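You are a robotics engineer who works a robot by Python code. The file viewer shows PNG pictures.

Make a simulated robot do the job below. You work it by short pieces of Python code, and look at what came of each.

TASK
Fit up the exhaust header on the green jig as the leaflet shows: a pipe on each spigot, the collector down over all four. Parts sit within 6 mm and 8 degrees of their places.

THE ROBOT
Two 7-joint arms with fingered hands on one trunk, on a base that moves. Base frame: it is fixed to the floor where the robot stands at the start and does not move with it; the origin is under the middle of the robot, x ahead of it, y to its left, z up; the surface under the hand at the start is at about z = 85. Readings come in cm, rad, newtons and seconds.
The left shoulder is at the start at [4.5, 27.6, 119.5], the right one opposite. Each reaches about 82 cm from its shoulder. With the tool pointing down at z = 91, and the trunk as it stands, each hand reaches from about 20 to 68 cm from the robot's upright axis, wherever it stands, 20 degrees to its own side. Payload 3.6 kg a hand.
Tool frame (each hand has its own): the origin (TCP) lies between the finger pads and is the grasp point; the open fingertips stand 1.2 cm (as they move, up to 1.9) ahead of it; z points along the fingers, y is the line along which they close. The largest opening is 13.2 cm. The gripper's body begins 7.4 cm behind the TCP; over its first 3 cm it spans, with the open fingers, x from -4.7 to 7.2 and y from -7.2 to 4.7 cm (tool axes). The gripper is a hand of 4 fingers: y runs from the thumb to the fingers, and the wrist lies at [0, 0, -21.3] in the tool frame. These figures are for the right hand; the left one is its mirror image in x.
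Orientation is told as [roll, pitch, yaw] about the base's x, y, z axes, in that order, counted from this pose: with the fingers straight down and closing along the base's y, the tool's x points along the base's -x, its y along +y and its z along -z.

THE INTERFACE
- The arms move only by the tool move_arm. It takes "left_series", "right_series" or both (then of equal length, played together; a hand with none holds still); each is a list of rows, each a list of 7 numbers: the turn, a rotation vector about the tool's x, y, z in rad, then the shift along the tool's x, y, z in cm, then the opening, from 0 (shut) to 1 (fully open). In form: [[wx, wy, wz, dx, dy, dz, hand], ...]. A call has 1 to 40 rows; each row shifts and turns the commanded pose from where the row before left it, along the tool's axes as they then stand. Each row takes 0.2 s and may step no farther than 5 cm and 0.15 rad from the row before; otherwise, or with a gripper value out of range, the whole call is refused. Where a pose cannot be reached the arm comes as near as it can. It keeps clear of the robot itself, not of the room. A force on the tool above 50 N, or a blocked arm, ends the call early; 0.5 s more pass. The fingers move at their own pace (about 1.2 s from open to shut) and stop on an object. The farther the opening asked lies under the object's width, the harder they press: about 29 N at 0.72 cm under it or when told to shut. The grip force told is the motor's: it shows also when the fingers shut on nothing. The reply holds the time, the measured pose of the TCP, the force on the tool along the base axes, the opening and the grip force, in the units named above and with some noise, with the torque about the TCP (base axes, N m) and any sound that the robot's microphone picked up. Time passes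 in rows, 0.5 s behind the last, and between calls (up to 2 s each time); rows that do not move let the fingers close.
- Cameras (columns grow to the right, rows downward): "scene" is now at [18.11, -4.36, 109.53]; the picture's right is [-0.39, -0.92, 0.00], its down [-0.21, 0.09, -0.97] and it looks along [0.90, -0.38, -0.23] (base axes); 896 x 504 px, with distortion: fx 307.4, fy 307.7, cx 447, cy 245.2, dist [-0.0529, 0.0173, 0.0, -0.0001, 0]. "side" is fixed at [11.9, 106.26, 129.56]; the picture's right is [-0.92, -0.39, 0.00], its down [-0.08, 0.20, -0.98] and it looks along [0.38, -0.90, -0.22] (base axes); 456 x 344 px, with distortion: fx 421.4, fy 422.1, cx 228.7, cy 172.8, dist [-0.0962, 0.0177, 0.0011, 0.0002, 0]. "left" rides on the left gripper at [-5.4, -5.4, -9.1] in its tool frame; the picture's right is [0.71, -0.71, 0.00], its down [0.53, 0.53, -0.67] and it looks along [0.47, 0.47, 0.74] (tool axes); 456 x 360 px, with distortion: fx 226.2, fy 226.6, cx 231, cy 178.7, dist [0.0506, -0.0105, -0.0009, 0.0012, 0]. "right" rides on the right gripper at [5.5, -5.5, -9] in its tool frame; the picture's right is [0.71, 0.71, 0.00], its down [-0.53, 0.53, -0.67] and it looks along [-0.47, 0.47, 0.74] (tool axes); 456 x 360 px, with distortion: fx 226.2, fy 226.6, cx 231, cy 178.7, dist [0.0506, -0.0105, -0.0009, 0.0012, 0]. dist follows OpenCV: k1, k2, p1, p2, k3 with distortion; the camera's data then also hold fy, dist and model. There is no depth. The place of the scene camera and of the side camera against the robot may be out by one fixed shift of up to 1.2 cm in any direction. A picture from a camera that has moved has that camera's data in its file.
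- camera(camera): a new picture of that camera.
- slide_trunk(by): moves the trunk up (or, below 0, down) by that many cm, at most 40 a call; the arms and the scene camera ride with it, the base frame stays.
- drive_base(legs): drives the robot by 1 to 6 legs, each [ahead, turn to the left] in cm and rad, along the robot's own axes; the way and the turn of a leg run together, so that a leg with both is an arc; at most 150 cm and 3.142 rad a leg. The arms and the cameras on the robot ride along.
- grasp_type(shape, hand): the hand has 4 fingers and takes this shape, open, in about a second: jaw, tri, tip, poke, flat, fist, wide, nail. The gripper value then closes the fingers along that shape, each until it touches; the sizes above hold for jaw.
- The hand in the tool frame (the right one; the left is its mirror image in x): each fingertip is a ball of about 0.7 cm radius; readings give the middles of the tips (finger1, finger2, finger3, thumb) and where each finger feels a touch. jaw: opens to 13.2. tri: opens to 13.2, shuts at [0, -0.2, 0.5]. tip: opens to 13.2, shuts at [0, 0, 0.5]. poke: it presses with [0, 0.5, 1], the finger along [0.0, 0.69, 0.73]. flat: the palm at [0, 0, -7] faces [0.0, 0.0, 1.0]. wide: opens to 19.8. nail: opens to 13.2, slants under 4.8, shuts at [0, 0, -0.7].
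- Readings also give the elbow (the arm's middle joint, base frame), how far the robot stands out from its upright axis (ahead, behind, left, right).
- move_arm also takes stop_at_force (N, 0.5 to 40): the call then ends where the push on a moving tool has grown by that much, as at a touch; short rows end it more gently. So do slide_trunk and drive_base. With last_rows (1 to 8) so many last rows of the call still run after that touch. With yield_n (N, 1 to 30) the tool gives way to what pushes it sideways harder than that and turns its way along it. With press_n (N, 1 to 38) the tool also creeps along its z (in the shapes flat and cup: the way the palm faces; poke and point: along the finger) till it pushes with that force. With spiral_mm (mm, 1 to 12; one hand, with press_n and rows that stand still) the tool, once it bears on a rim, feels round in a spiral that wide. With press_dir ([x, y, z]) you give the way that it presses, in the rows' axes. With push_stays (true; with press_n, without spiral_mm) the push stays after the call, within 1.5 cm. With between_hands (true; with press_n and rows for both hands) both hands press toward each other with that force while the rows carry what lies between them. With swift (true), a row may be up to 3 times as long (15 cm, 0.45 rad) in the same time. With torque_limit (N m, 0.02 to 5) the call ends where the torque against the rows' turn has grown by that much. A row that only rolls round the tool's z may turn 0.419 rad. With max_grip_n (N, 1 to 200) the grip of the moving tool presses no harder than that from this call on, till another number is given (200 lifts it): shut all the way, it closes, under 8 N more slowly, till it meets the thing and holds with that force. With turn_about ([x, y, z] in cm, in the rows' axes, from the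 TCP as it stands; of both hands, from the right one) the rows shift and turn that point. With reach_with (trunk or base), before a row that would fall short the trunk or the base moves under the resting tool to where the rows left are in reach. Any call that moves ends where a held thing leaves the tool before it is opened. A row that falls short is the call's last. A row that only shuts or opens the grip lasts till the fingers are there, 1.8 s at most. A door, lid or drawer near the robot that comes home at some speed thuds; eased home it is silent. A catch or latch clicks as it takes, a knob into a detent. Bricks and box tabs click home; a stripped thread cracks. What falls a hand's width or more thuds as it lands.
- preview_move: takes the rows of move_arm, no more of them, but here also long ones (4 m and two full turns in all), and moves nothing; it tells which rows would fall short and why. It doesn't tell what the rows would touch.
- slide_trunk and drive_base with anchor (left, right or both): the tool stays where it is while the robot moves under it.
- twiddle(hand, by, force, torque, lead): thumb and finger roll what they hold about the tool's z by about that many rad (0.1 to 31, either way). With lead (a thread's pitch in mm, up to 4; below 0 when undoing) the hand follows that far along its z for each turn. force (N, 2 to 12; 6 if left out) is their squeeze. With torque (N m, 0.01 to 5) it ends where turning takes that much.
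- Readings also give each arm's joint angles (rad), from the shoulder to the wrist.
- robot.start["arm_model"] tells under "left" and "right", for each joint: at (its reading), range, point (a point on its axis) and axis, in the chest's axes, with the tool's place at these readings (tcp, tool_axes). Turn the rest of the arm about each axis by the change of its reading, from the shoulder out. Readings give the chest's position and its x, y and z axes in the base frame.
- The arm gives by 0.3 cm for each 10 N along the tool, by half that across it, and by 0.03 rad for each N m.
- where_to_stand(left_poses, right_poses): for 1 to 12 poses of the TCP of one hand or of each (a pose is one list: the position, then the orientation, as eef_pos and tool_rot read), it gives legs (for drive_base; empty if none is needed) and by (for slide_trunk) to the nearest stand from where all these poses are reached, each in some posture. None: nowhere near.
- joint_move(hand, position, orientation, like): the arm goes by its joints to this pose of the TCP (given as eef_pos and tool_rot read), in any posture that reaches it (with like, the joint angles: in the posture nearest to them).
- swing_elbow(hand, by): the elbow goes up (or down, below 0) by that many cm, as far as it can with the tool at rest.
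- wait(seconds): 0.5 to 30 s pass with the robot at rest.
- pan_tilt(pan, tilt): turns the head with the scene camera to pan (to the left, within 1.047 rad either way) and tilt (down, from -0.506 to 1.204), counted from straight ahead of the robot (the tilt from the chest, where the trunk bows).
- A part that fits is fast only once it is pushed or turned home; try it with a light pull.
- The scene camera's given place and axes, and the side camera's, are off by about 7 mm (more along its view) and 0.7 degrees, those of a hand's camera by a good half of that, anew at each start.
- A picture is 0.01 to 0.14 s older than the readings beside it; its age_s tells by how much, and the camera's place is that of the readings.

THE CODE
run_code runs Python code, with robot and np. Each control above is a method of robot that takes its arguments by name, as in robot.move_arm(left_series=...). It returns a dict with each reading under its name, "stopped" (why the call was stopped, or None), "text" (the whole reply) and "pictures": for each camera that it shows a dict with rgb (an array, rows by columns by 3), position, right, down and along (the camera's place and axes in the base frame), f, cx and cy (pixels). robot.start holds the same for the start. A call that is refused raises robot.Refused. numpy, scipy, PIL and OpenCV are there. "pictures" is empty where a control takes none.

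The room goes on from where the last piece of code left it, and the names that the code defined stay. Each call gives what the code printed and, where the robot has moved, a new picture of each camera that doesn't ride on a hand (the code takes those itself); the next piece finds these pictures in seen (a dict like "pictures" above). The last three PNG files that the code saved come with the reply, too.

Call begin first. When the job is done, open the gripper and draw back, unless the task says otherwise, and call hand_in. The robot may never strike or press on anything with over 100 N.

Request:
begin()

```text
The code runs in /workdir/runs/start0.
time: 0.0
left_eef_pos: [40.67, 10.05, 115.28]
left_tool_rot: [0.001, 0.002, 0.001]
left_force: [-0.9, -0.5, -0.4]
left_moment: [-0.03, 0.0, 0.01]
left_grip_width: 13.2
left_grasp_force: 0.0
left_shape: jaw
left_fingertips: [[-7.29, -0.02, 0.52], [-0.01, 7.27, 0.55], [7.25, -0.03, 0.52], [0.04, -7.39, 0.46]]
left_joint angles: [1.7, 0.737, -0.988, 1.719, -1.29, 1.874, -0.159]
left_elbow: [33.6, 36.35, 127.52]
right_eef_pos: [52.0, -25.77, 120.48]
right_tool_rot: [-0.002, 0.003, -0.003]
right_force: [1.0, -0.6, -0.3]
right_moment: [0.01, -0.02, 0.03]
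right_grip_width: 13.22
right_grasp_force: 0.1
right_shape: jaw
right_fingertips: [[7.23, 0.05, 0.56], [0.02, 7.25, 0.56], [-7.16, 0.02, 0.54], [0.01, -7.33, 0.56]]
right_joint angles: [1.731, 0.92, -1.023, 1.225, 1.73, -2.011, -0.822]
right_elbow: [30.89, -41.21, 129.48]
trunk travel left (down, up): [-45.0, 22.6]
robot x, y, heading: [0.02, -0.15, 0.0]
stands out: [60.0, 25.1, 43.0, 48.4]
chest position: [0.6, -0.04, 117.24]
chest axes: [[0.9998, 0.0, -0.0219], [0.0, 1.0, 0.0], [0.0219, 0.0, 0.9998]]
head pan, tilt: [-0.396, 0.23]
at 0 s; pictures: scene, side
```

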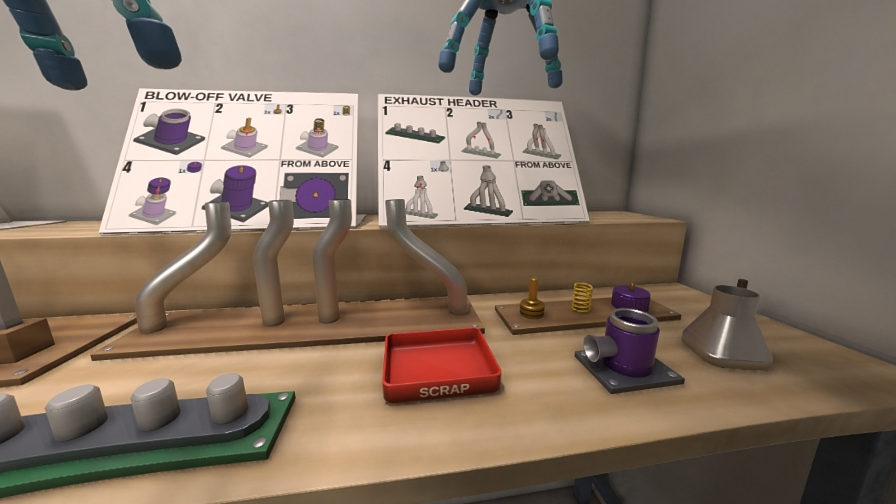

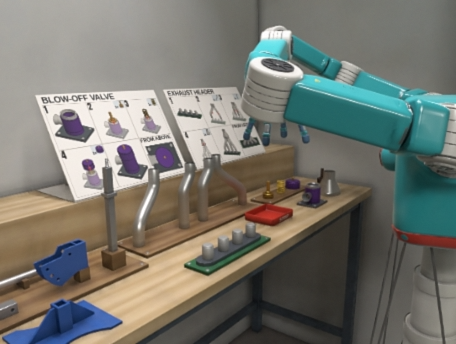

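```python
import numpy as np, cv2, json
from PIL import Image
print(robot.start.keys())
for k,v in robot.start['pictures'].items():
    print(k,{a:(b if a!='rgb' else b.shape) for a,b in v.items()})
print(robot.start['arm_model'])
print([m for m in dir(robot) if not m.startswith('_')])
im=robot.start['pictures']['scene']['rgb']
Image.fromarray(im).crop((370,85,600,235)).resize((1380,900),Image.LANCZOS).save('a.png')
```

```text
dict_keys(['stopped', 'text', 'time', 'left_eef_pos', 'left_tool_rot', 'left_force', 'left_moment', 'left_grip_width', 'left_grasp_force', 'left_shape', 'left_fingertips', 'left_joint angles', 'left_elbow', 'right_eef_pos', 'right_tool_rot', 'right_force', 'right_moment', 'right_grip_width', 'right_grasp_force', 'right_shape', 'right_fingertips', 'right_joint angles', 'right_elbow', 'trunk travel left (down, up)', 'robot x, y, heading', 'stands out', 'chest position', 'chest axes', 'head pan, tilt', 'pictures', 'arm_model'])
scene {'position': array([ 18.11,  -4.36, 109.53]), 'right': array([-3.858e-01, -9.226e-01,  4.000e-04]), 'down': array([-0.212 ,  0.0883, -0.9733]), 'along': array([ 0.8979, -0.3756, -0.2296]), 'f': 307.4, 'cx': 447.0, 'cy': 245.2, 'fy': 307.7, 'dist': array([-0.0529,  0.0173,  0.    , -0.0001,  0.    ]), 'model': 'radial', 'age_s': 0.031, 'rgb': (504, 896, 3)}
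right {'position': array([ 46.47, -31.26, 129.45]), 'right': array([-7.051e-01,  7.091e-01,  5.000e-04]), 'down': array([0.5282, 0.5247, 0.6676]), 'along': array([ 0.4731,  0.471 , -0.7446]), 'f': 226.2, 'cx': 231.0, 'cy': 178.7, 'fy': 226.6, 'dist': array([ 0.0506, -0.0105, -0.0009,  0.0012,  0.    ]), 'model': 'radial', 'age_s': 0.018, 'rgb': (360, 456, 3)}
left {'position': array([ 46.07,   4.65, 124.27]), 'right': array([-0.7081, -0.7061,  0.0009]), 'down': array([-0.5246,  0.527 ,  0.6687]), 'along': array([-0.4727,  0.473 , -0.7436]), 'f': 226.2, 'cx': 231.0, 'cy': 178.7, 'fy': 226.6, 'dist': array([ 0.0506, -0.0105, -0.0009,  0.0012,  0.    ]), 'model': 'radial', 'age_s': 0.026, 'rgb': (360, 456, 3)}
side {'position': array([ 11.9 , 106.26, 129.56]), 'right': array([-0.921 , -0.3895,  0.    ]), 'down': array([-0.0847,  0.2003, -0.9761]), 'along': array([ 0.3802, -0.899 , -0.2175]), 'f': 421.4, 'cx': 228.7, 'cy': 172.8, 'fy': 422.1, 'dist': array([-0.0962,  0.0177,  0.0011,  0.0002,  0.    ]), 'model': 'radial', 'age_s': 0.045, 'rgb': (344, 456, 3)}
{'left': {'at': [1.69943, 0.7367, -0.98838, 1.71828, -1.29032, 1.87501, -0.15882], 'range': [[-1.15192, 2.96706], [-0.40143, 2.56563], [-2.56563, 2.56563], [0.03491, 2.51327], [-2.86234, 2.86234], [-2.00713, 2.00713], [-3.00197, 3.00197]], 'point': [[1.88, 21.46, 0.15], [3.87, 27.59, 2.32], [12.28, 31.05, 4.54], [32.71, 36.51, 10.71], [36.75, 28.51, 14.33], [39.58, 10.06, 20.25], [39.7, 10.06, 14.76]], 'axis': [[0.0003, -0.9553, -0.2955], [-0.1293, -0.2931, 0.9473], [-0.8984, -0.3697, -0.237], [0.3389, -0.2403, -0.9096], [-0.1443, 0.9421, -0.3026], [0.9872, 0.1582, 0.0217], [-0.0219, -0.0001, 0.9998]], 'slides': [False, False, False, False, False, False, False], 'tcp': [40.05, 10.06, -1.03], 'tool_axes': [[-0.9998, 0.0001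, -0.0219], [0.0001, 1.0, 0.0001], [0.0219, 0.0001, -0.9998]]}, 'right': {'at': [1.73102, 0.91926, -1.02294, 1.22557, 1.72945, -2.01079, -0.82153], 'range': [[-1.15192, 2.96706], [-0.40143, 2.56563], [-2.56563, 2.56563], [0.03491, 2.51327], [-2.86234, 2.86234], [-2.00713, 2.00713], [-3.00197, 3.00197]], 'point': [[1.88, -21.46, 0.15], [3.86, -27.57, 2.38], [11.38, -32.4, 5.15], [30.12, -41.23, 12.68], [37.94, -37.8, 17.2], [50.75, -25.75, 25.83], [50.87, -25.75, 20.33]], 'axis': [[-0.0003, -0.9553, 0.2955], [0.1604, -0.2917, -0.9429], [0.8036, -0.5161, 0.2964], [-0.4355, -0.1703, 0.8839], [0.6537, 0.6152, 0.4406], [0.6799, -0.7332, 0.0149], [0.0221, 0.0001, -0.9998]], 'slides': [False, False, False, False, False, False, False], 'tcp': [51.22, -25.75, 4.54], 'tool_axes': [[-0.9998, 0.0014, -0.0221], [0.0014, 1.0, 0.0002], [0.0221, 0.0001, -0.9998]]}}
['Refused', 'start']
at 0 s; pictures: a.png
```

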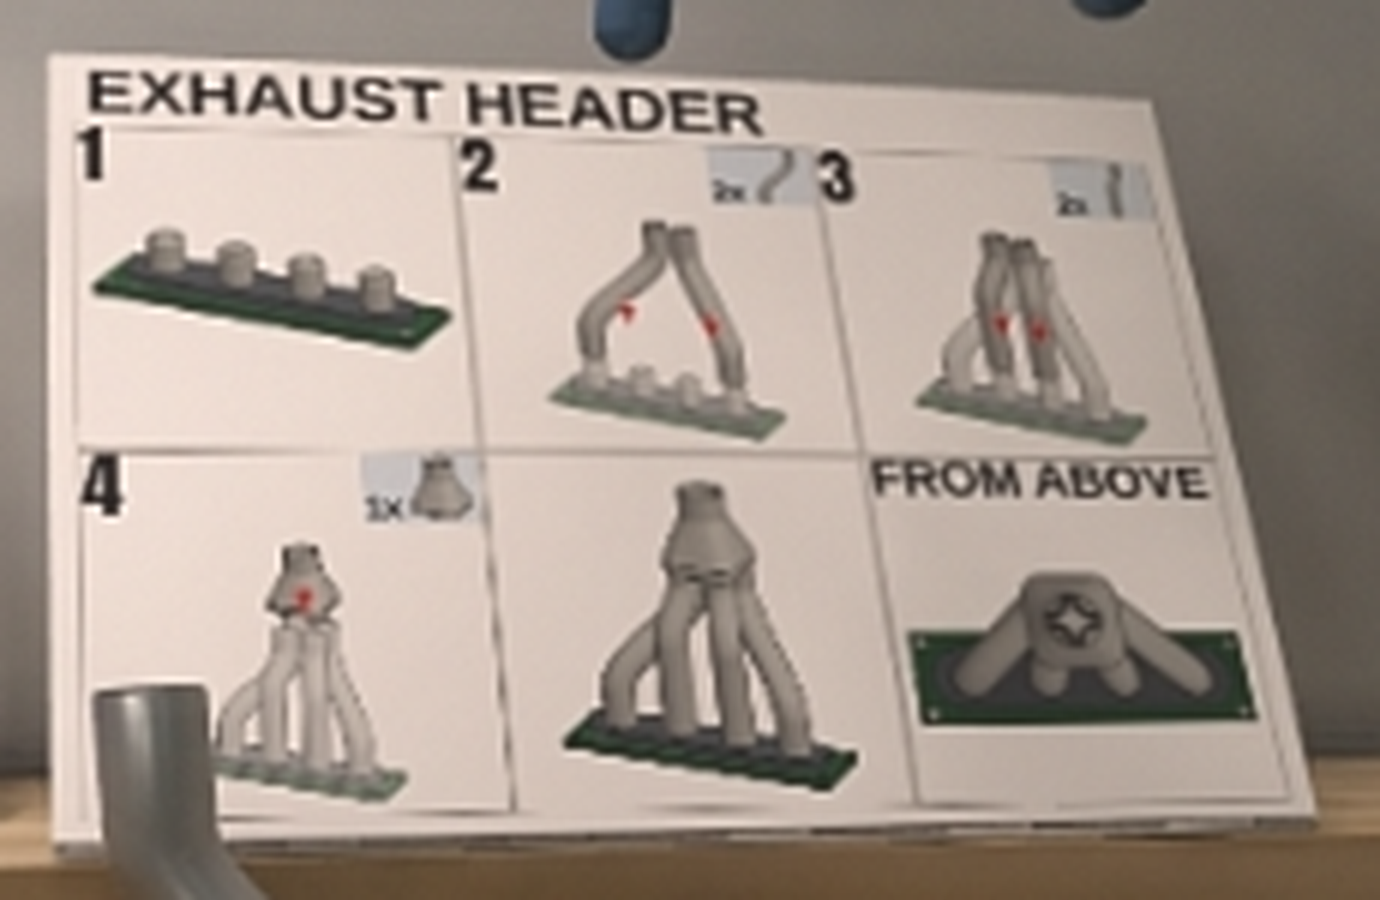

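```python
from scipy.spatial.transform import Rotation as Rot
np.set_printoptions(precision=3,suppress=True,linewidth=160)
P={}
def K(c): return np.array([[c['f'],0,c['cx']],[0,c['fy'],c['cy']],[0,0,1.]])
def Rc(c): return np.array([c['right'],c['down'],c['along']])
def proj(c,X):
    X=np.atleast_2d(np.array(X,float))
    Y=(X-c['position'])@Rc(c).T
    p,_=cv2.projectPoints(Y.reshape(-1,1,3),np.zeros(3),np.zeros(3),K(c),np.array(c['dist'],float))
    return p.reshape(-1,2)
def ray(c,uv):
    p=cv2.undistortPointsIter(np.array(uv,float).reshape(-1,1,2),K(c),np.array(c['dist'],float),None,None,(3,100,1e-9)).reshape(-1,2)
    d=np.c_[p,np.ones(len(p))]@Rc(c)
    return d/np.linalg.norm(d,axis=1)[:,None]
def onz(c,uv,z):
    d=ray(c,uv); t=(z-c['position'][2])/d[:,2]
    return c['position']+d*t[:,None]
def tri(obs):
    A=np.zeros((3,3));b=np.zeros(3)
    for c,uv in obs:
        d=ray(c,uv)[0];M=np.eye(3)-np.outer(d,d);A+=M;b+=M@c['position']
    X=np.linalg.solve(A,b)
    return X,[np.round(proj(c,X)[0]-uv,1) for c,uv in obs]
def snap(cam,name=None):
    r=robot.camera(camera=cam); c=r['pictures'][cam]
    if name: P[name]=c
    return c
def show(c,fn,box=None,s=2,grid=0,pts=None):
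    im=c['rgb'] if isinstance(c,dict) else c
    if box is None: box=(0,0,im.shape[1],im.shape[0])
    x0,y0,x1,y1=box
    I=np.array(Image.fromarray(im).crop(box).resize((int((x1-x0)*s),int((y1-y0)*s)),Image.BICUBIC)).copy()
    if grid:
        for x in range(-(-x0//grid)*grid,x1,grid):
            X=int((x-x0+.5)*s);cv2.line(I,(X,0),(X,8),(255,255,0),1);cv2.putText(I,str(x),(X+2,20),0,.4,(255,255,0),1)
            for y in range(-(-y0//grid)*grid,y1,grid):
                cv2.circle(I,(X,int((y-y0+.5)*s)),1,(255,255,0),-1)
        for y in range(-(-y0//grid)*grid,y1,grid):
            Y=int((y-y0+.5)*s);cv2.line(I,(0,Y),(8,Y),(255,255,0),1);cv2.putText(I,str(y),(10,Y+4),0,.4,(255,255,0),1)
    if pts is not None:
        for p in pts:
            if np.all(np.abs(p)<5000): cv2.circle(I,(int((p[0]-x0+.5)*s),int((p[1]-y0+.5)*s)),1,(255,0,0),-1)
    if fn: Image.fromarray(I).save(fn)
    return I
for k,v in robot.start['pictures'].items(): P['s_'+k]=v
r=robot.pan_tilt(pan=0.0,tilt=0.45)
print(r['text'])
c=snap('scene','h0')
show(c,'a.png',s=2,grid=50)
Image.fromarray(np.hstack([show(snap('left'),None),show(snap('right'),None)])).save('b.png')
```

```text
time: 1.3
left_eef_pos: [40.67, 10.02, 115.3]
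left_tool_rot: [0.001, 0.002, 0.001]
left_force: [0.0, 0.4, -0.3]
left_moment: [0.02, 0.02, -0.04]
left_grip_width: 13.2
left_grasp_force: 0.0
left_shape: jaw
left_fingertips: [[-7.29, -0.02, 0.52], [-0.01, 7.27, 0.55], [7.25, -0.03, 0.52], [0.04, -7.39, 0.46]]
left_joint angles: [1.7, 0.735, -0.988, 1.717, -1.29, 1.876, -0.159]
left_elbow: [33.6, 36.35, 127.52]
right_eef_pos: [52.02, -25.8, 120.48]
right_tool_rot: [-0.002, 0.003, -0.003]
right_force: [1.1, 1.3, -0.1]
right_moment: [-0.02, -0.06, -0.02]
right_grip_width: 13.22
right_grasp_force: 0.0
right_shape: jaw
right_fingertips: [[7.23, 0.05, 0.56], [0.02, 7.25, 0.56], [-7.16, 0.02, 0.54], [0.01, -7.33, 0.56]]
right_joint angles: [1.731, 0.92, -1.023, 1.223, 1.73, -2.012, -0.824]
right_elbow: [30.89, -41.21, 129.48]
trunk travel left (down, up): [-45.0, 22.6]
robot x, y, heading: [0.02, -0.15, 0.0]
stands out: [60.0, 25.1, 43.0, 48.4]
chest position: [0.6, -0.04, 117.24]
chest axes: [[0.9998, 0.0, -0.0219], [0.0, 1.0, 0.0], [0.0219, 0.0, 0.9998]]
head pan, tilt: [0.0, 0.45]
at 1 s; pictures: scene, side, a.png, b.png
```

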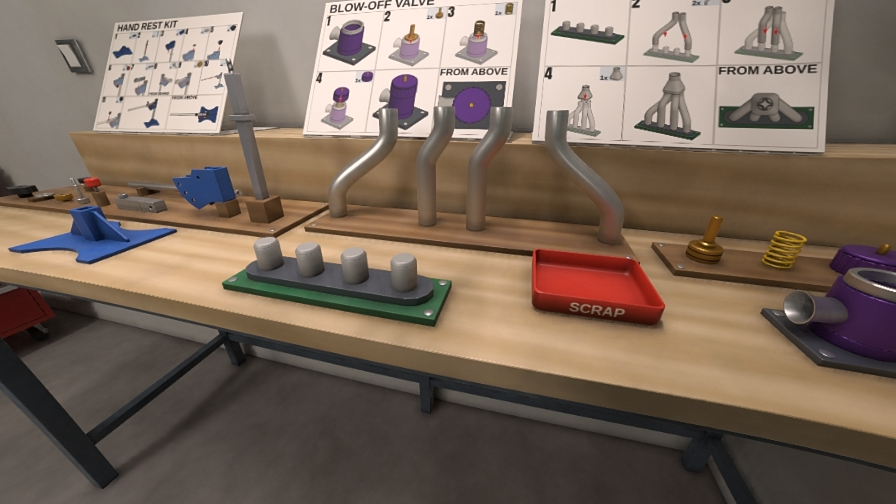

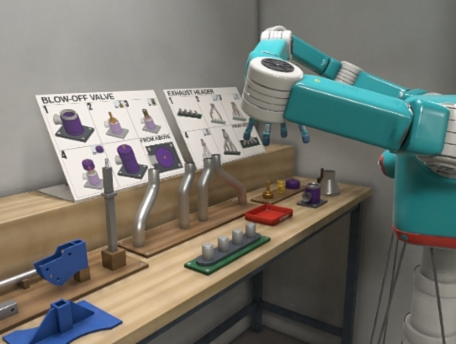

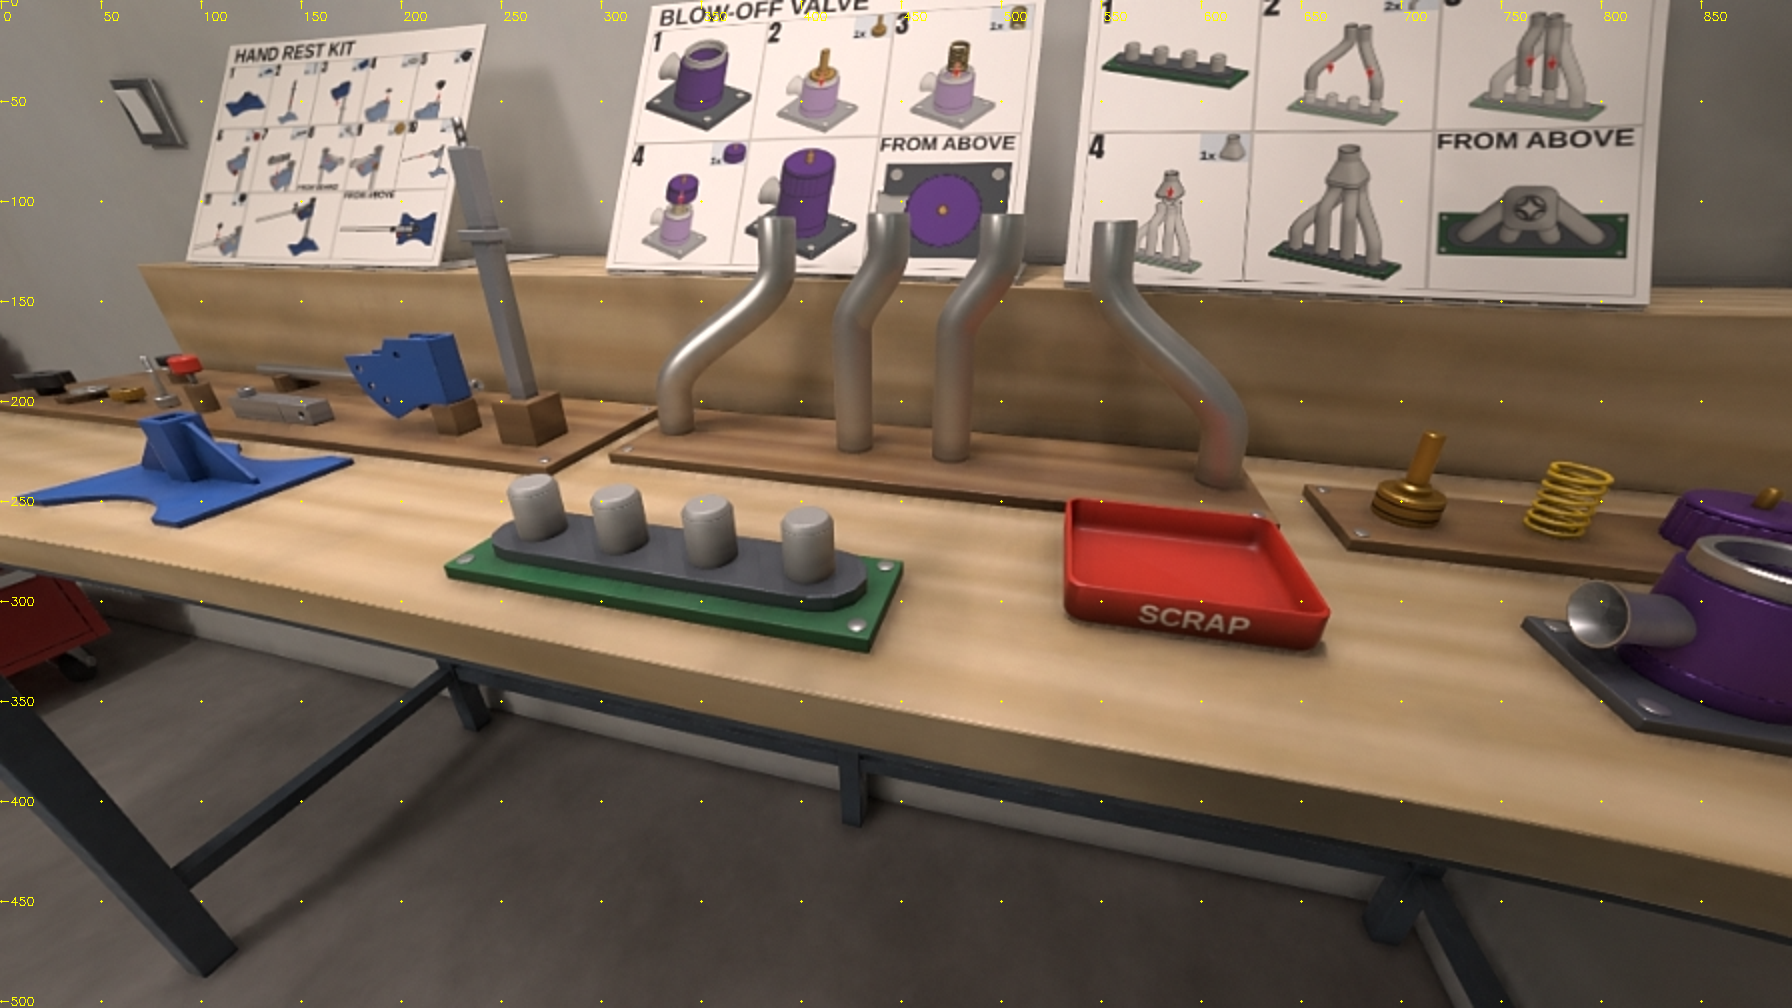

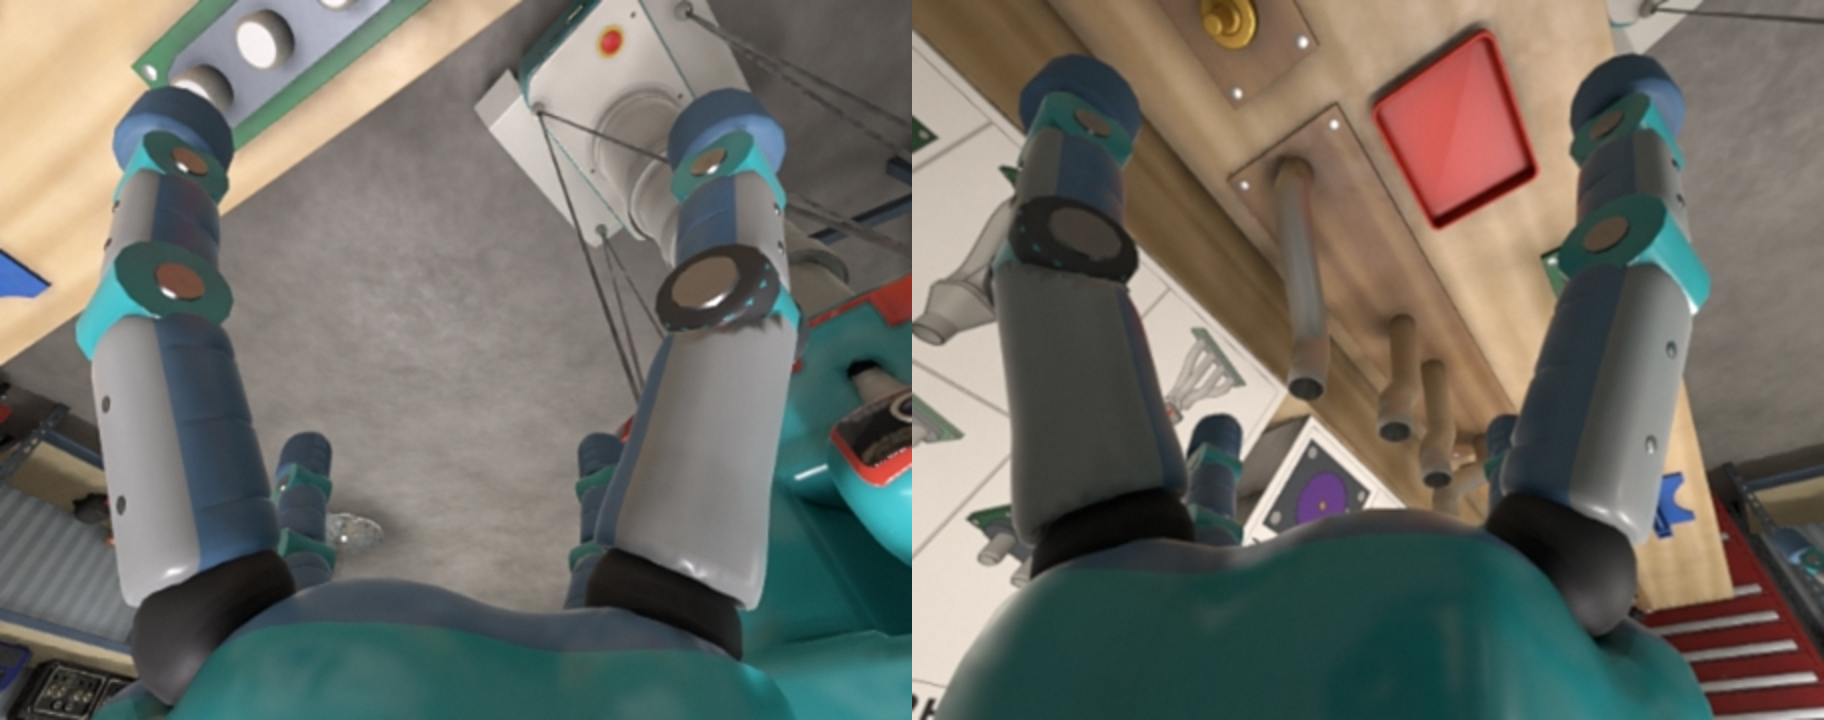

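```python
c=P['h0']; print(c['position'],c['along'])
for n,uv,z in [('jigFL',(223,291),85),('jigFR',(435,326),85),('jigBR',(451,282),86),('sp1',(266,242),90),('sp2',(308,247),90),('sp3',(354,253),90),('sp4',(404,259),90),
  ('p1',(338,214),86),('p2',(427,223),86),('p3',(476,228),86),('p4',(609,240),86),('edge',(100,288),85),('edge',(448,348),85),('edge',(800,412),85),('rackFL',(305,232),85)]:
    print(n,onz(c,uv,z))
s=P['s_scene'];sd=P['s_side'];R=P['s_right']
print('p4 top',tri([(c,(557,111)),(R,((1306-912)/2,386/2))]))
print('p3 top',tri([(c,(501,107)),(R,((1395-912)/2,430/2))]))
print('p2 top',tri([(c,(444,107)),(R,((1437-912)/2,478/2))]))
print('coll',onz(s,(730,355),85))
show(c,'a.png',box=(530,0,840,160),s=5)
show(c,'b.png',box=(200,90,660,340),s=4,grid=20)
show(s,'c.png',box=(660,260,800,380),s=7,grid=20)
```

```text
[ 18.69   0.   107.07] [ 0.9    0.001 -0.436]
jigFL [[50.748 28.772 85.   ]]
jigFR [[44.42   1.298 85.   ]]
jigBR [[51.535 -0.487 86.   ]]
sp1 [[54.873 23.979 90.   ]]
sp2 [[53.381 17.685 90.   ]]
sp3 [[51.737 11.322 90.   ]]
sp4 [[50.224  5.034 90.   ]]
p1 [[76.488 21.887 86.   ]]
p2 [[71.563  3.725 86.   ]]
p3 [[69.176 -5.128 86.   ]]
p4 [[ 64.15  -26.741  86.   ]]
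edge [[51.266 45.82  85.   ]]
edge [[41.204 -0.086 85.   ]]
edge [[ 33.984 -27.953  85.   ]]
rackFL [[69.746 25.98  85.   ]]
p4 top (array([ 68.189, -16.863, 105.031]), [array([2.5, 2.5]), array([1.1, 3.2])])
p3 top (array([ 66.743,  -8.209, 105.401]), [array([2.9, 3.6]), array([1.6, 3.6])])
p2 top (array([ 68.948,   0.049, 105.252]), [array([2.8, 3.9]), array([1.7, 3.4])])
coll [[ 36.853 -55.3    85.   ]]
at 1 s; pictures: a.png, b.png, c.png
```

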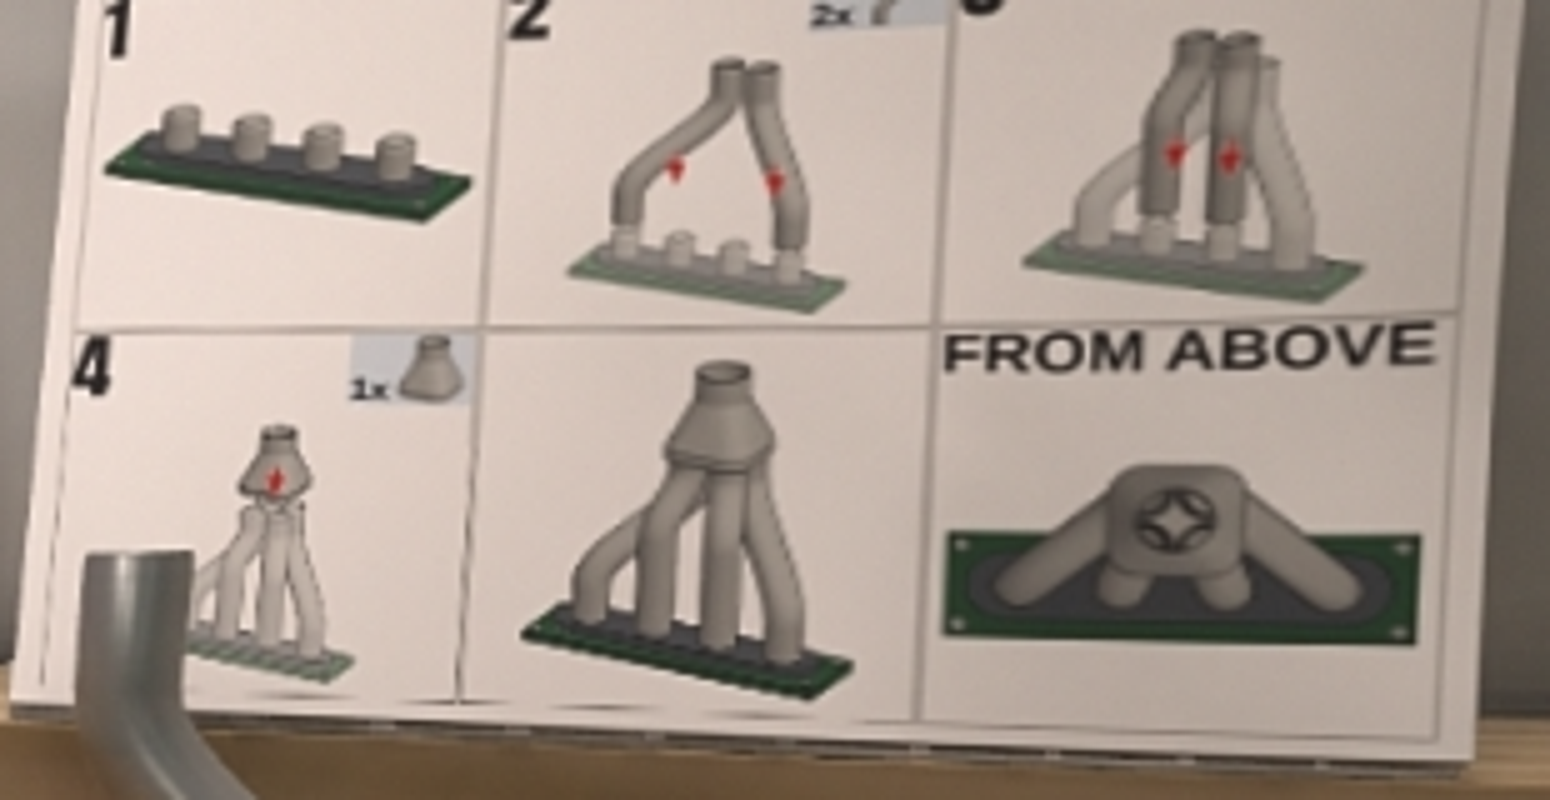

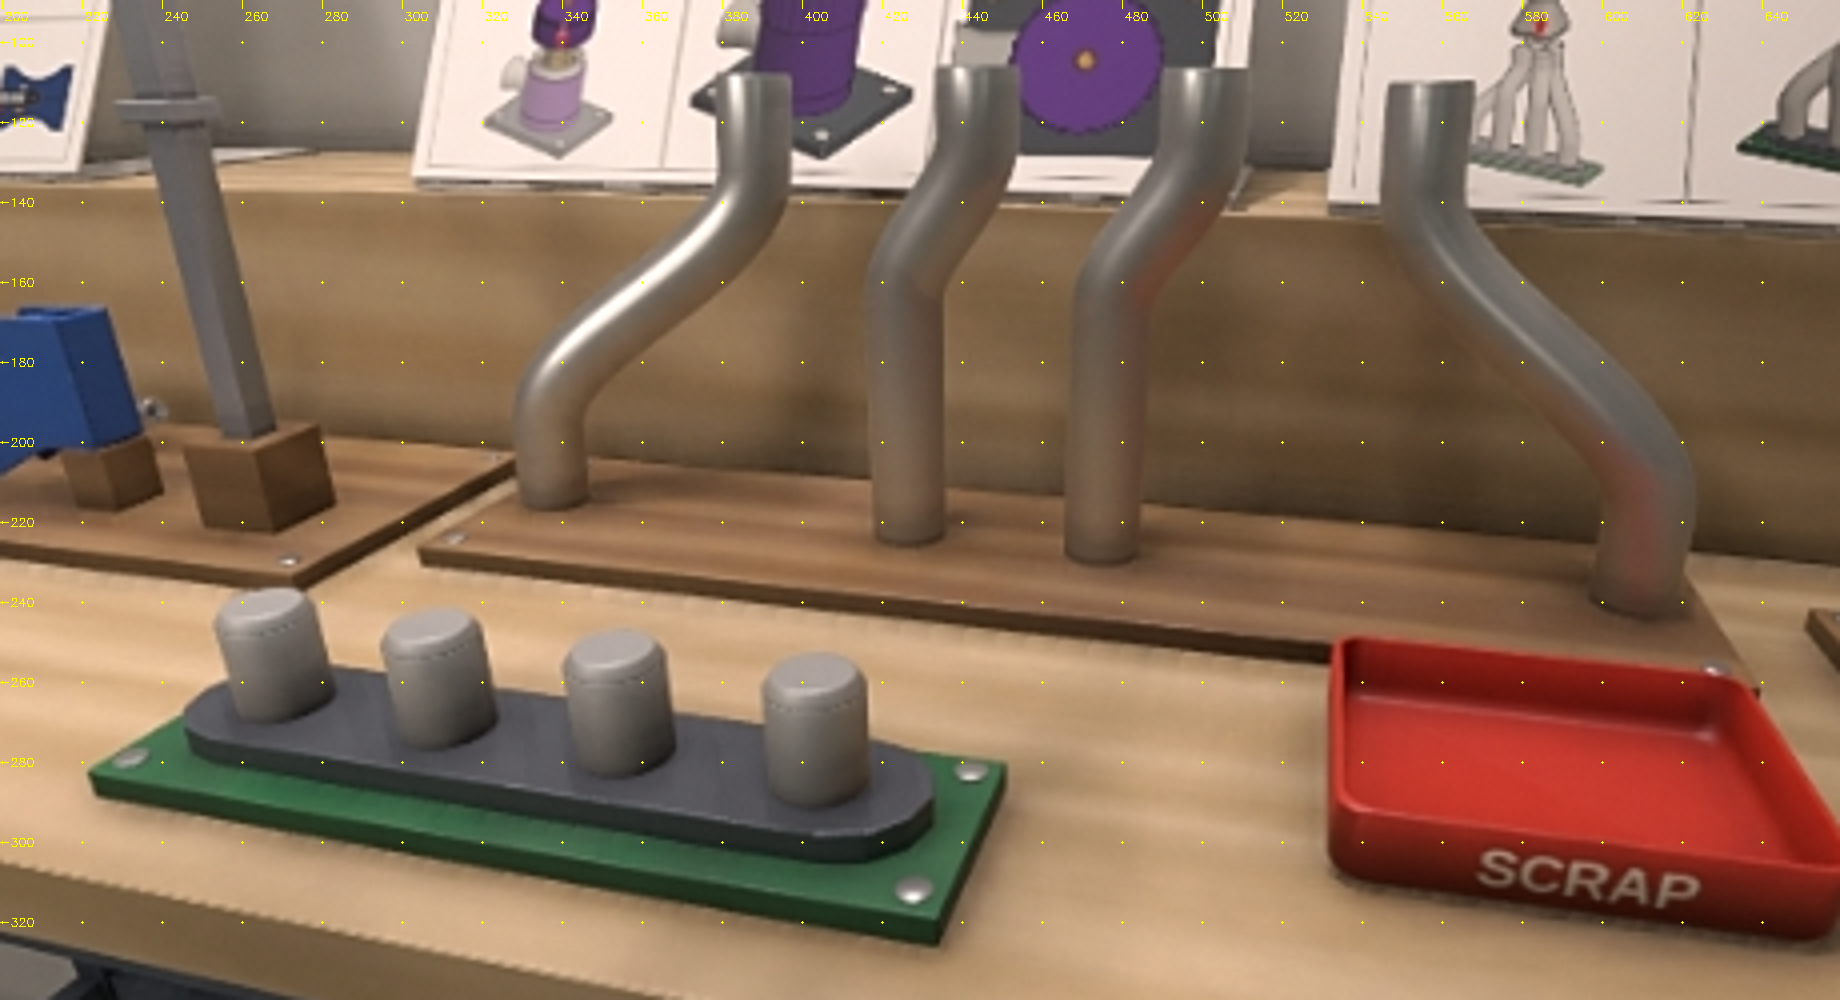

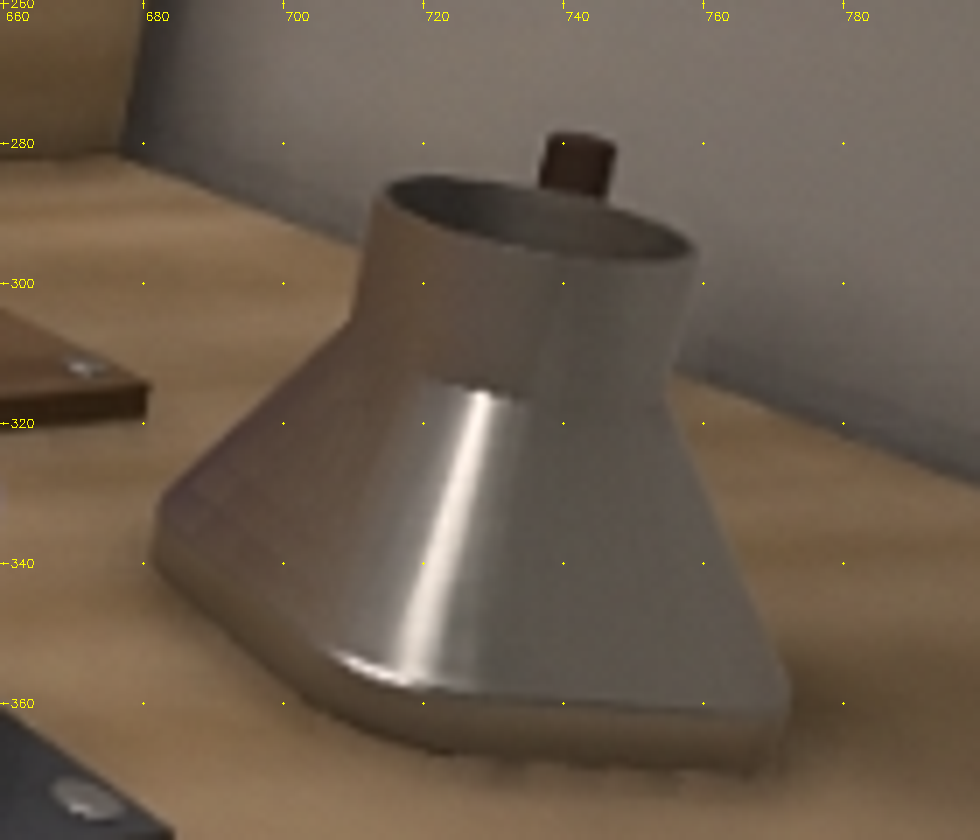

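```python
import time
R0=np.diag([-1.,1,-1])
def rpy2R(rpy): return Rot.from_euler('xyz',rpy).as_matrix()@R0
def R2rpy(R): return Rot.from_matrix(R@R0).as_euler('xyz')
def Rz(a): return Rot.from_rotvec([0,0,a]).as_matrix()
S={'last':r}
def upd(r):
    if 'right_eef_pos' in r: S['last']=r
    return r
def pose(h,r=None):
    r=r or S['last']; return np.array(r[h+'_eef_pos'],float),rpy2R(r[h+'_tool_rot'])
def brief(r=None,h='right'):
    r=r or S['last']
    print('t',r['time'],h,'pos',np.array(r[h+'_eef_pos']),'rot',np.array(r[h+'_tool_rot']),'F',np.array(r[h+'_force']),'M',np.array(r[h+'_moment']),'w',r[h+'_grip_width'],'gf',r[h+'_grasp_force'],'stopped',r['stopped'])
    for l in r['text'].split('\n'):
        if not any(l.startswith(k) for k in ['time','left_','right_','trunk travel','robot x','stands out','chest','head pan']) or 'touch' in l: print('   >',l)
G={'left':1.0,'right':1.0}
def mkrows(p0,Ra,p1,Rb,g,step=3.0,astep=0.12,n=None):
    rv=Rot.from_matrix(Ra.T@Rb).as_rotvec()
    if n is None: n=max(1,int(np.ceil(max(np.linalg.norm(p1-p0)/step,np.linalg.norm(rv)/astep))))
    rows=[]
    for i in range(n):
        Ri=Ra@Rot.from_rotvec(rv*i/n).as_matrix()
        rows.append([*map(float,rv/n),*map(float,Ri.T@(p1-p0)/n),float(g)])
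    return rows
def goto(h,p=None,R=None,step=3.0,astep=0.12,hold=0,pv=False,**kw):
    p0,Ra=pose(h)
    p=p0 if p is None else np.array(p,float); R=Ra if R is None else R
    rows=mkrows(p0,Ra,p,R,G[h],step,astep)+[[0,0,0,0,0,0,G[h]]]*hold
    if pv: return robot.preview_move(**{h+'_series':rows})
    for i in range(0,len(rows),40):
        r=upd(robot.move_arm(**{h+'_series':rows[i:i+40]},**kw))
        if r['stopped']: print('STOPPED',r['stopped']);break
    return r
r=upd(robot.slide_trunk(by=12))
print(r['text'])
rr=robot.camera(camera='right'); print(rr.keys()); print(rr['text'])
```

```text
time: 3.2
left_eef_pos: [40.88, 9.91, 127.12]
left_tool_rot: [0.001, 0.003, 0.001]
left_force: [0.0, -0.3, -0.5]
left_moment: [0.01, -0.01, 0.02]
left_grip_width: 13.2
left_grasp_force: 0.1
left_shape: jaw
left_fingertips: [[-7.29, -0.02, 0.52], [-0.01, 7.27, 0.55], [7.25, -0.03, 0.52], [0.04, -7.39, 0.46]]
left_joint angles: [1.669, 0.719, -0.974, 1.7, -1.309, 1.888, -0.171]
left_elbow: [33.21, 36.4, 138.74]
right_eef_pos: [52.12, -25.86, 132.47]
right_tool_rot: [-0.002, 0.005, -0.003]
right_force: [-0.4, -0.2, -0.2]
right_moment: [0.0, 0.03, 0.0]
right_grip_width: 13.22
right_grasp_force: 0.1
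right_shape: jaw
right_fingertips: [[7.23, 0.05, 0.56], [0.02, 7.25, 0.56], [-7.16, 0.02, 0.54], [0.01, -7.33, 0.56]]
right_joint angles: [1.714, 0.902, -1.026, 1.201, 1.719, -2.011, -0.838]
right_elbow: [30.65, -40.96, 140.96]
trunk travel left (down, up): [-57.0, 10.6]
robot x, y, heading: [0.02, -0.15, 0.0]
stands out: [60.1, 25.1, 42.9, 48.1]
chest position: [0.22, -0.02, 129.27]
chest axes: [[1.0, 0.0, -0.0042], [0.0, 1.0, 0.0], [0.0042, 0.0, 1.0]]
head pan, tilt: [0.0, 0.45]
dict_keys(['stopped', 'text', 'taken', 'pictures'])
taken
at 3 s; pictures: scene, side
```

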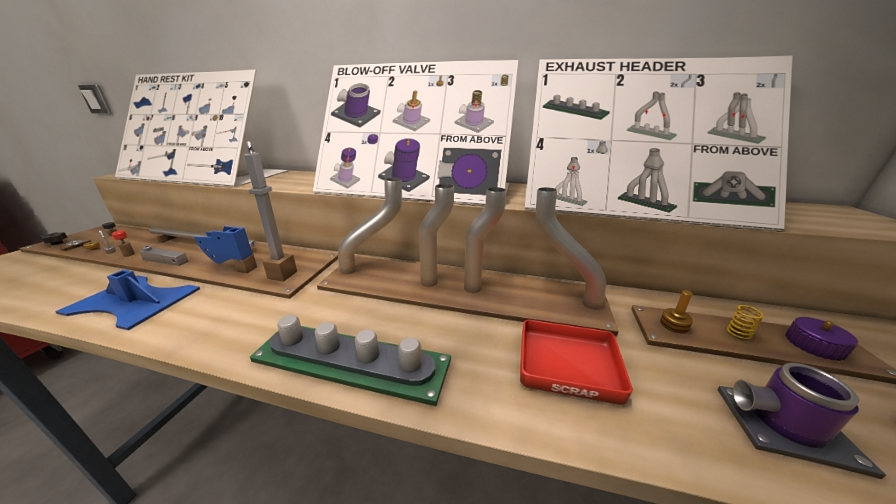

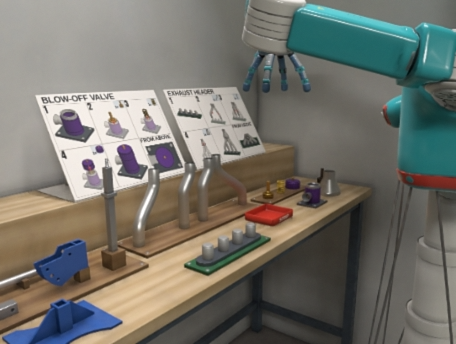

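```python
P['h1']=seen['scene']
ims=[]
for pan,tilt in [(0,1.2),(0.9,0.8),(-0.9,0.6),(0.35,0.35)]:
    upd(robot.pan_tilt(pan=pan,tilt=tilt)); c=snap('scene',f'h1_{pan}_{tilt}'); ims.append(c['rgb'])
Image.fromarray(np.vstack([np.hstack(ims[:2]),np.hstack(ims[2:])])).save('a.png')
```

```text
at 10 s; pictures: scene, side, a.png
```

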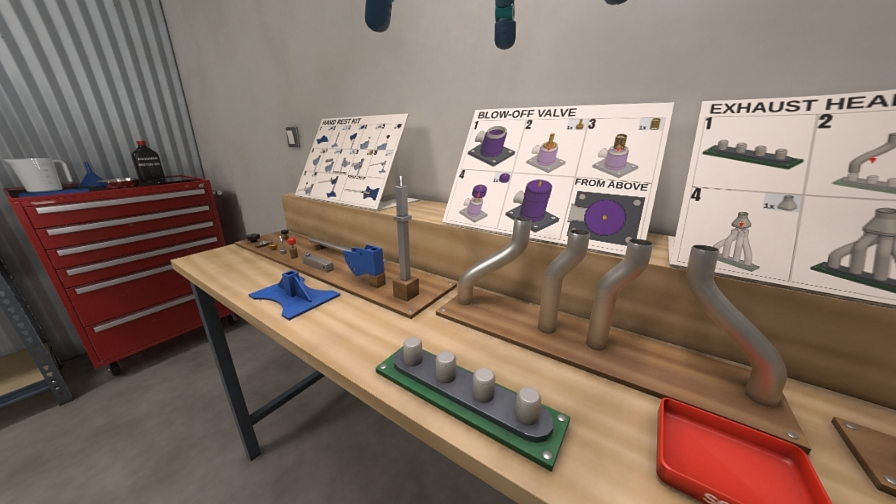

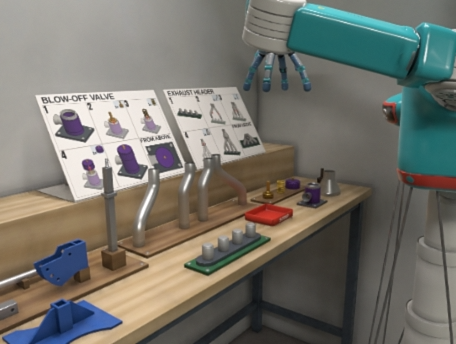

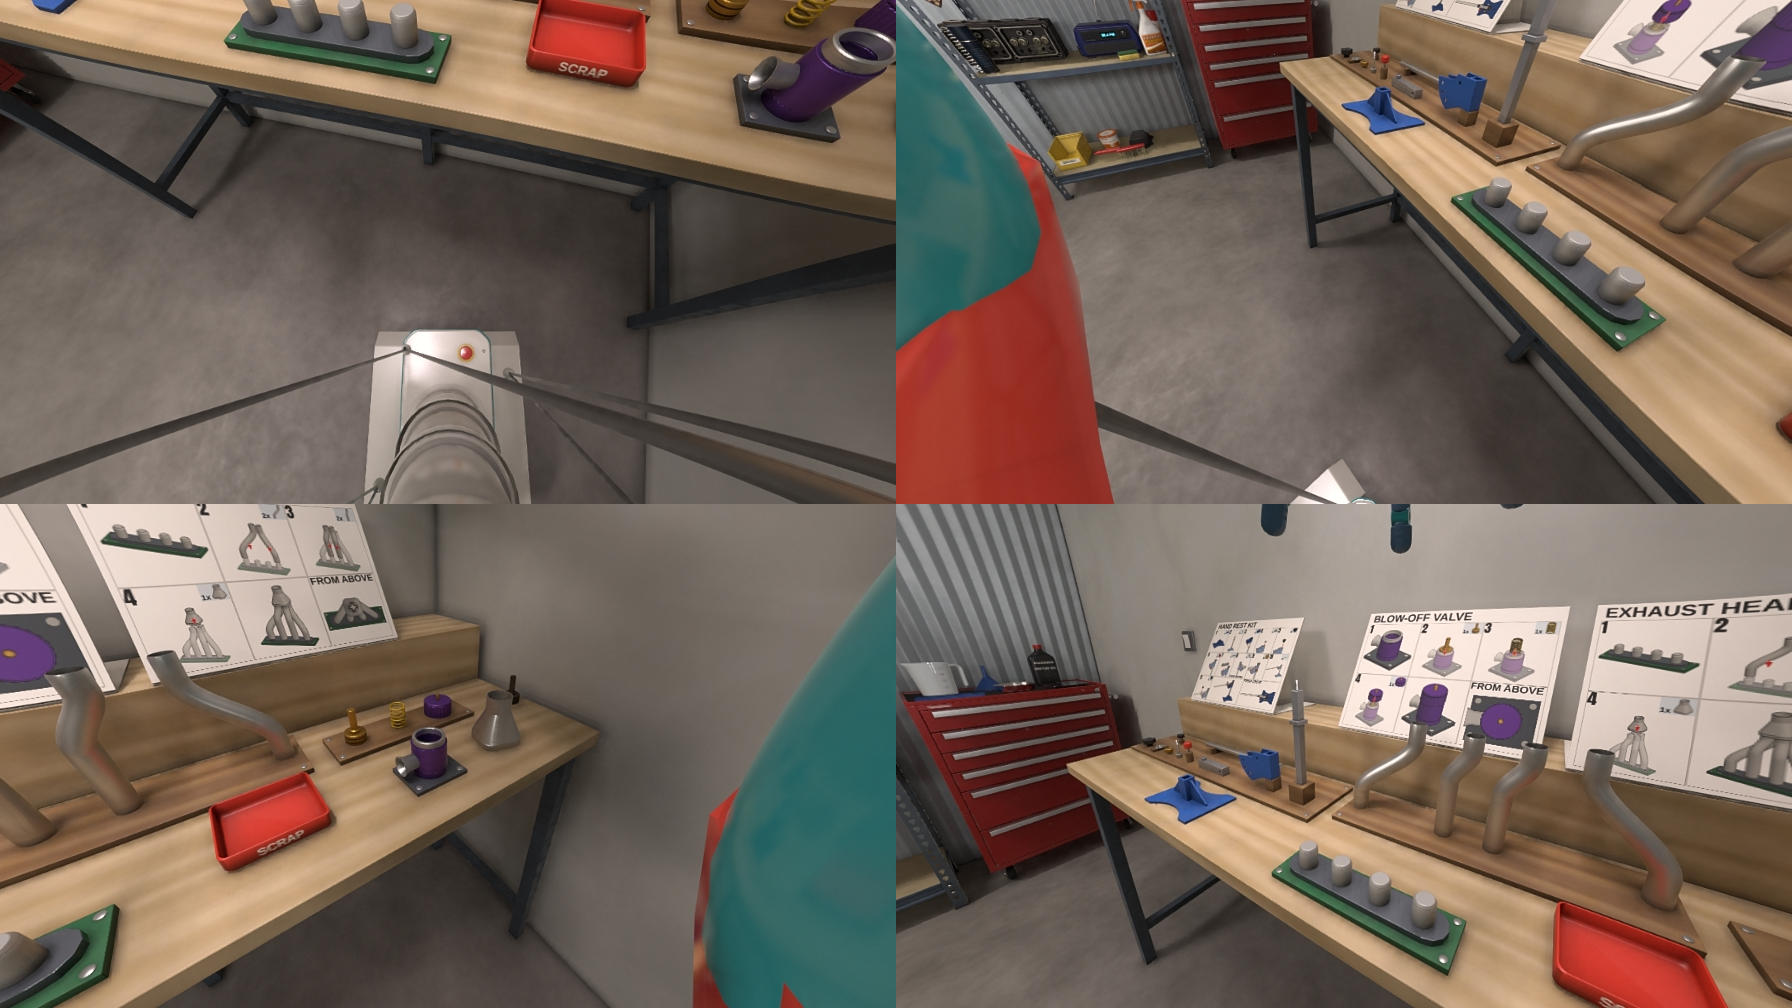

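```python
upd(robot.pan_tilt(pan=-0.6,tilt=-0.3))
ims=[];ims2=[]
for sh in ['tri','tip','jaw']:
    r=upd(robot.grasp_type(shape=sh,hand='right')); print(sh,1.0,r['right_fingertips'],r['right_grip_width'])
    for g in [0.5,0.25]:
        r=upd(robot.move_arm(right_series=[[0,0,0,0,0,0,g]]*2)); print(sh,g,r['right_fingertips'],r['right_grip_width'])
    ims.append(show(snap('right'),None,s=1.3)); c=snap('scene'); 
    u,v=proj(c,pose('right')[0]+[0,0,4])[0]; ims2.append(show(c,None,box=(int(u)-74,int(v)-60,int(u)+74,int(v)+60),s=4))
    r=upd(robot.move_arm(right_series=[[0,0,0,0,0,0,1]]*2))
Image.fromarray(np.vstack([np.hstack(ims),np.hstack(ims2)])).save('a.png')
print(r['pictures'].keys())
```

```text
tri 1.0 [[7.23, 0.05, 0.56], [0.02, 7.25, 0.56], [-7.16, 0.02, 0.54], [0.01, -7.33, 0.56]] 13.22
tri 0.5 [[3.92, -0.03, 0.5], [0.05, 3.95, 0.47], [-3.86, 0.05, 0.55], [0.0, -4.04, 0.55]] 6.59
tri 0.25 [[2.21, -0.01, 0.5], [0.01, 2.17, 0.51], [-2.24, -0.01, 0.47], [0.0, -2.25, 0.46]] 3.21
tip 1.0 [[9.31, -0.01, -0.64], [0.08, 7.29, 0.59], [-9.28, 0.06, -0.56], [0.01, -7.24, 0.52]] 13.18
tip 0.5 [[9.35, 0.04, -0.73], [0.02, 3.9, 0.43], [-9.35, 0.09, -0.68], [-0.04, -3.97, 0.5]] 6.54
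tip 0.25 [[9.63, -0.01, -0.93], [-0.03, 2.17, 0.53], [-9.53, -0.03, -0.93], [0.04, -2.31, 0.45]] 3.39
jaw 1.0 [[7.49, 0.03, 0.53], [-0.01, 7.35, 0.48], [-7.27, 0.0, 0.5], [0.01, -7.3, 0.53]] 13.17
jaw 0.5 [[3.92, -0.03, 0.55], [0.01, 3.89, 0.48], [-3.91, 0.03, 0.54], [-0.05, -4.06, 0.47]] 6.55
jaw 0.25 [[2.17, -0.11, 0.57], [0.01, 2.36, 0.47], [-2.31, 0.05, 0.49], [0.0, -2.29, 0.49]] 3.28
dict_keys([])
at 31 s; pictures: scene, side, a.png
```

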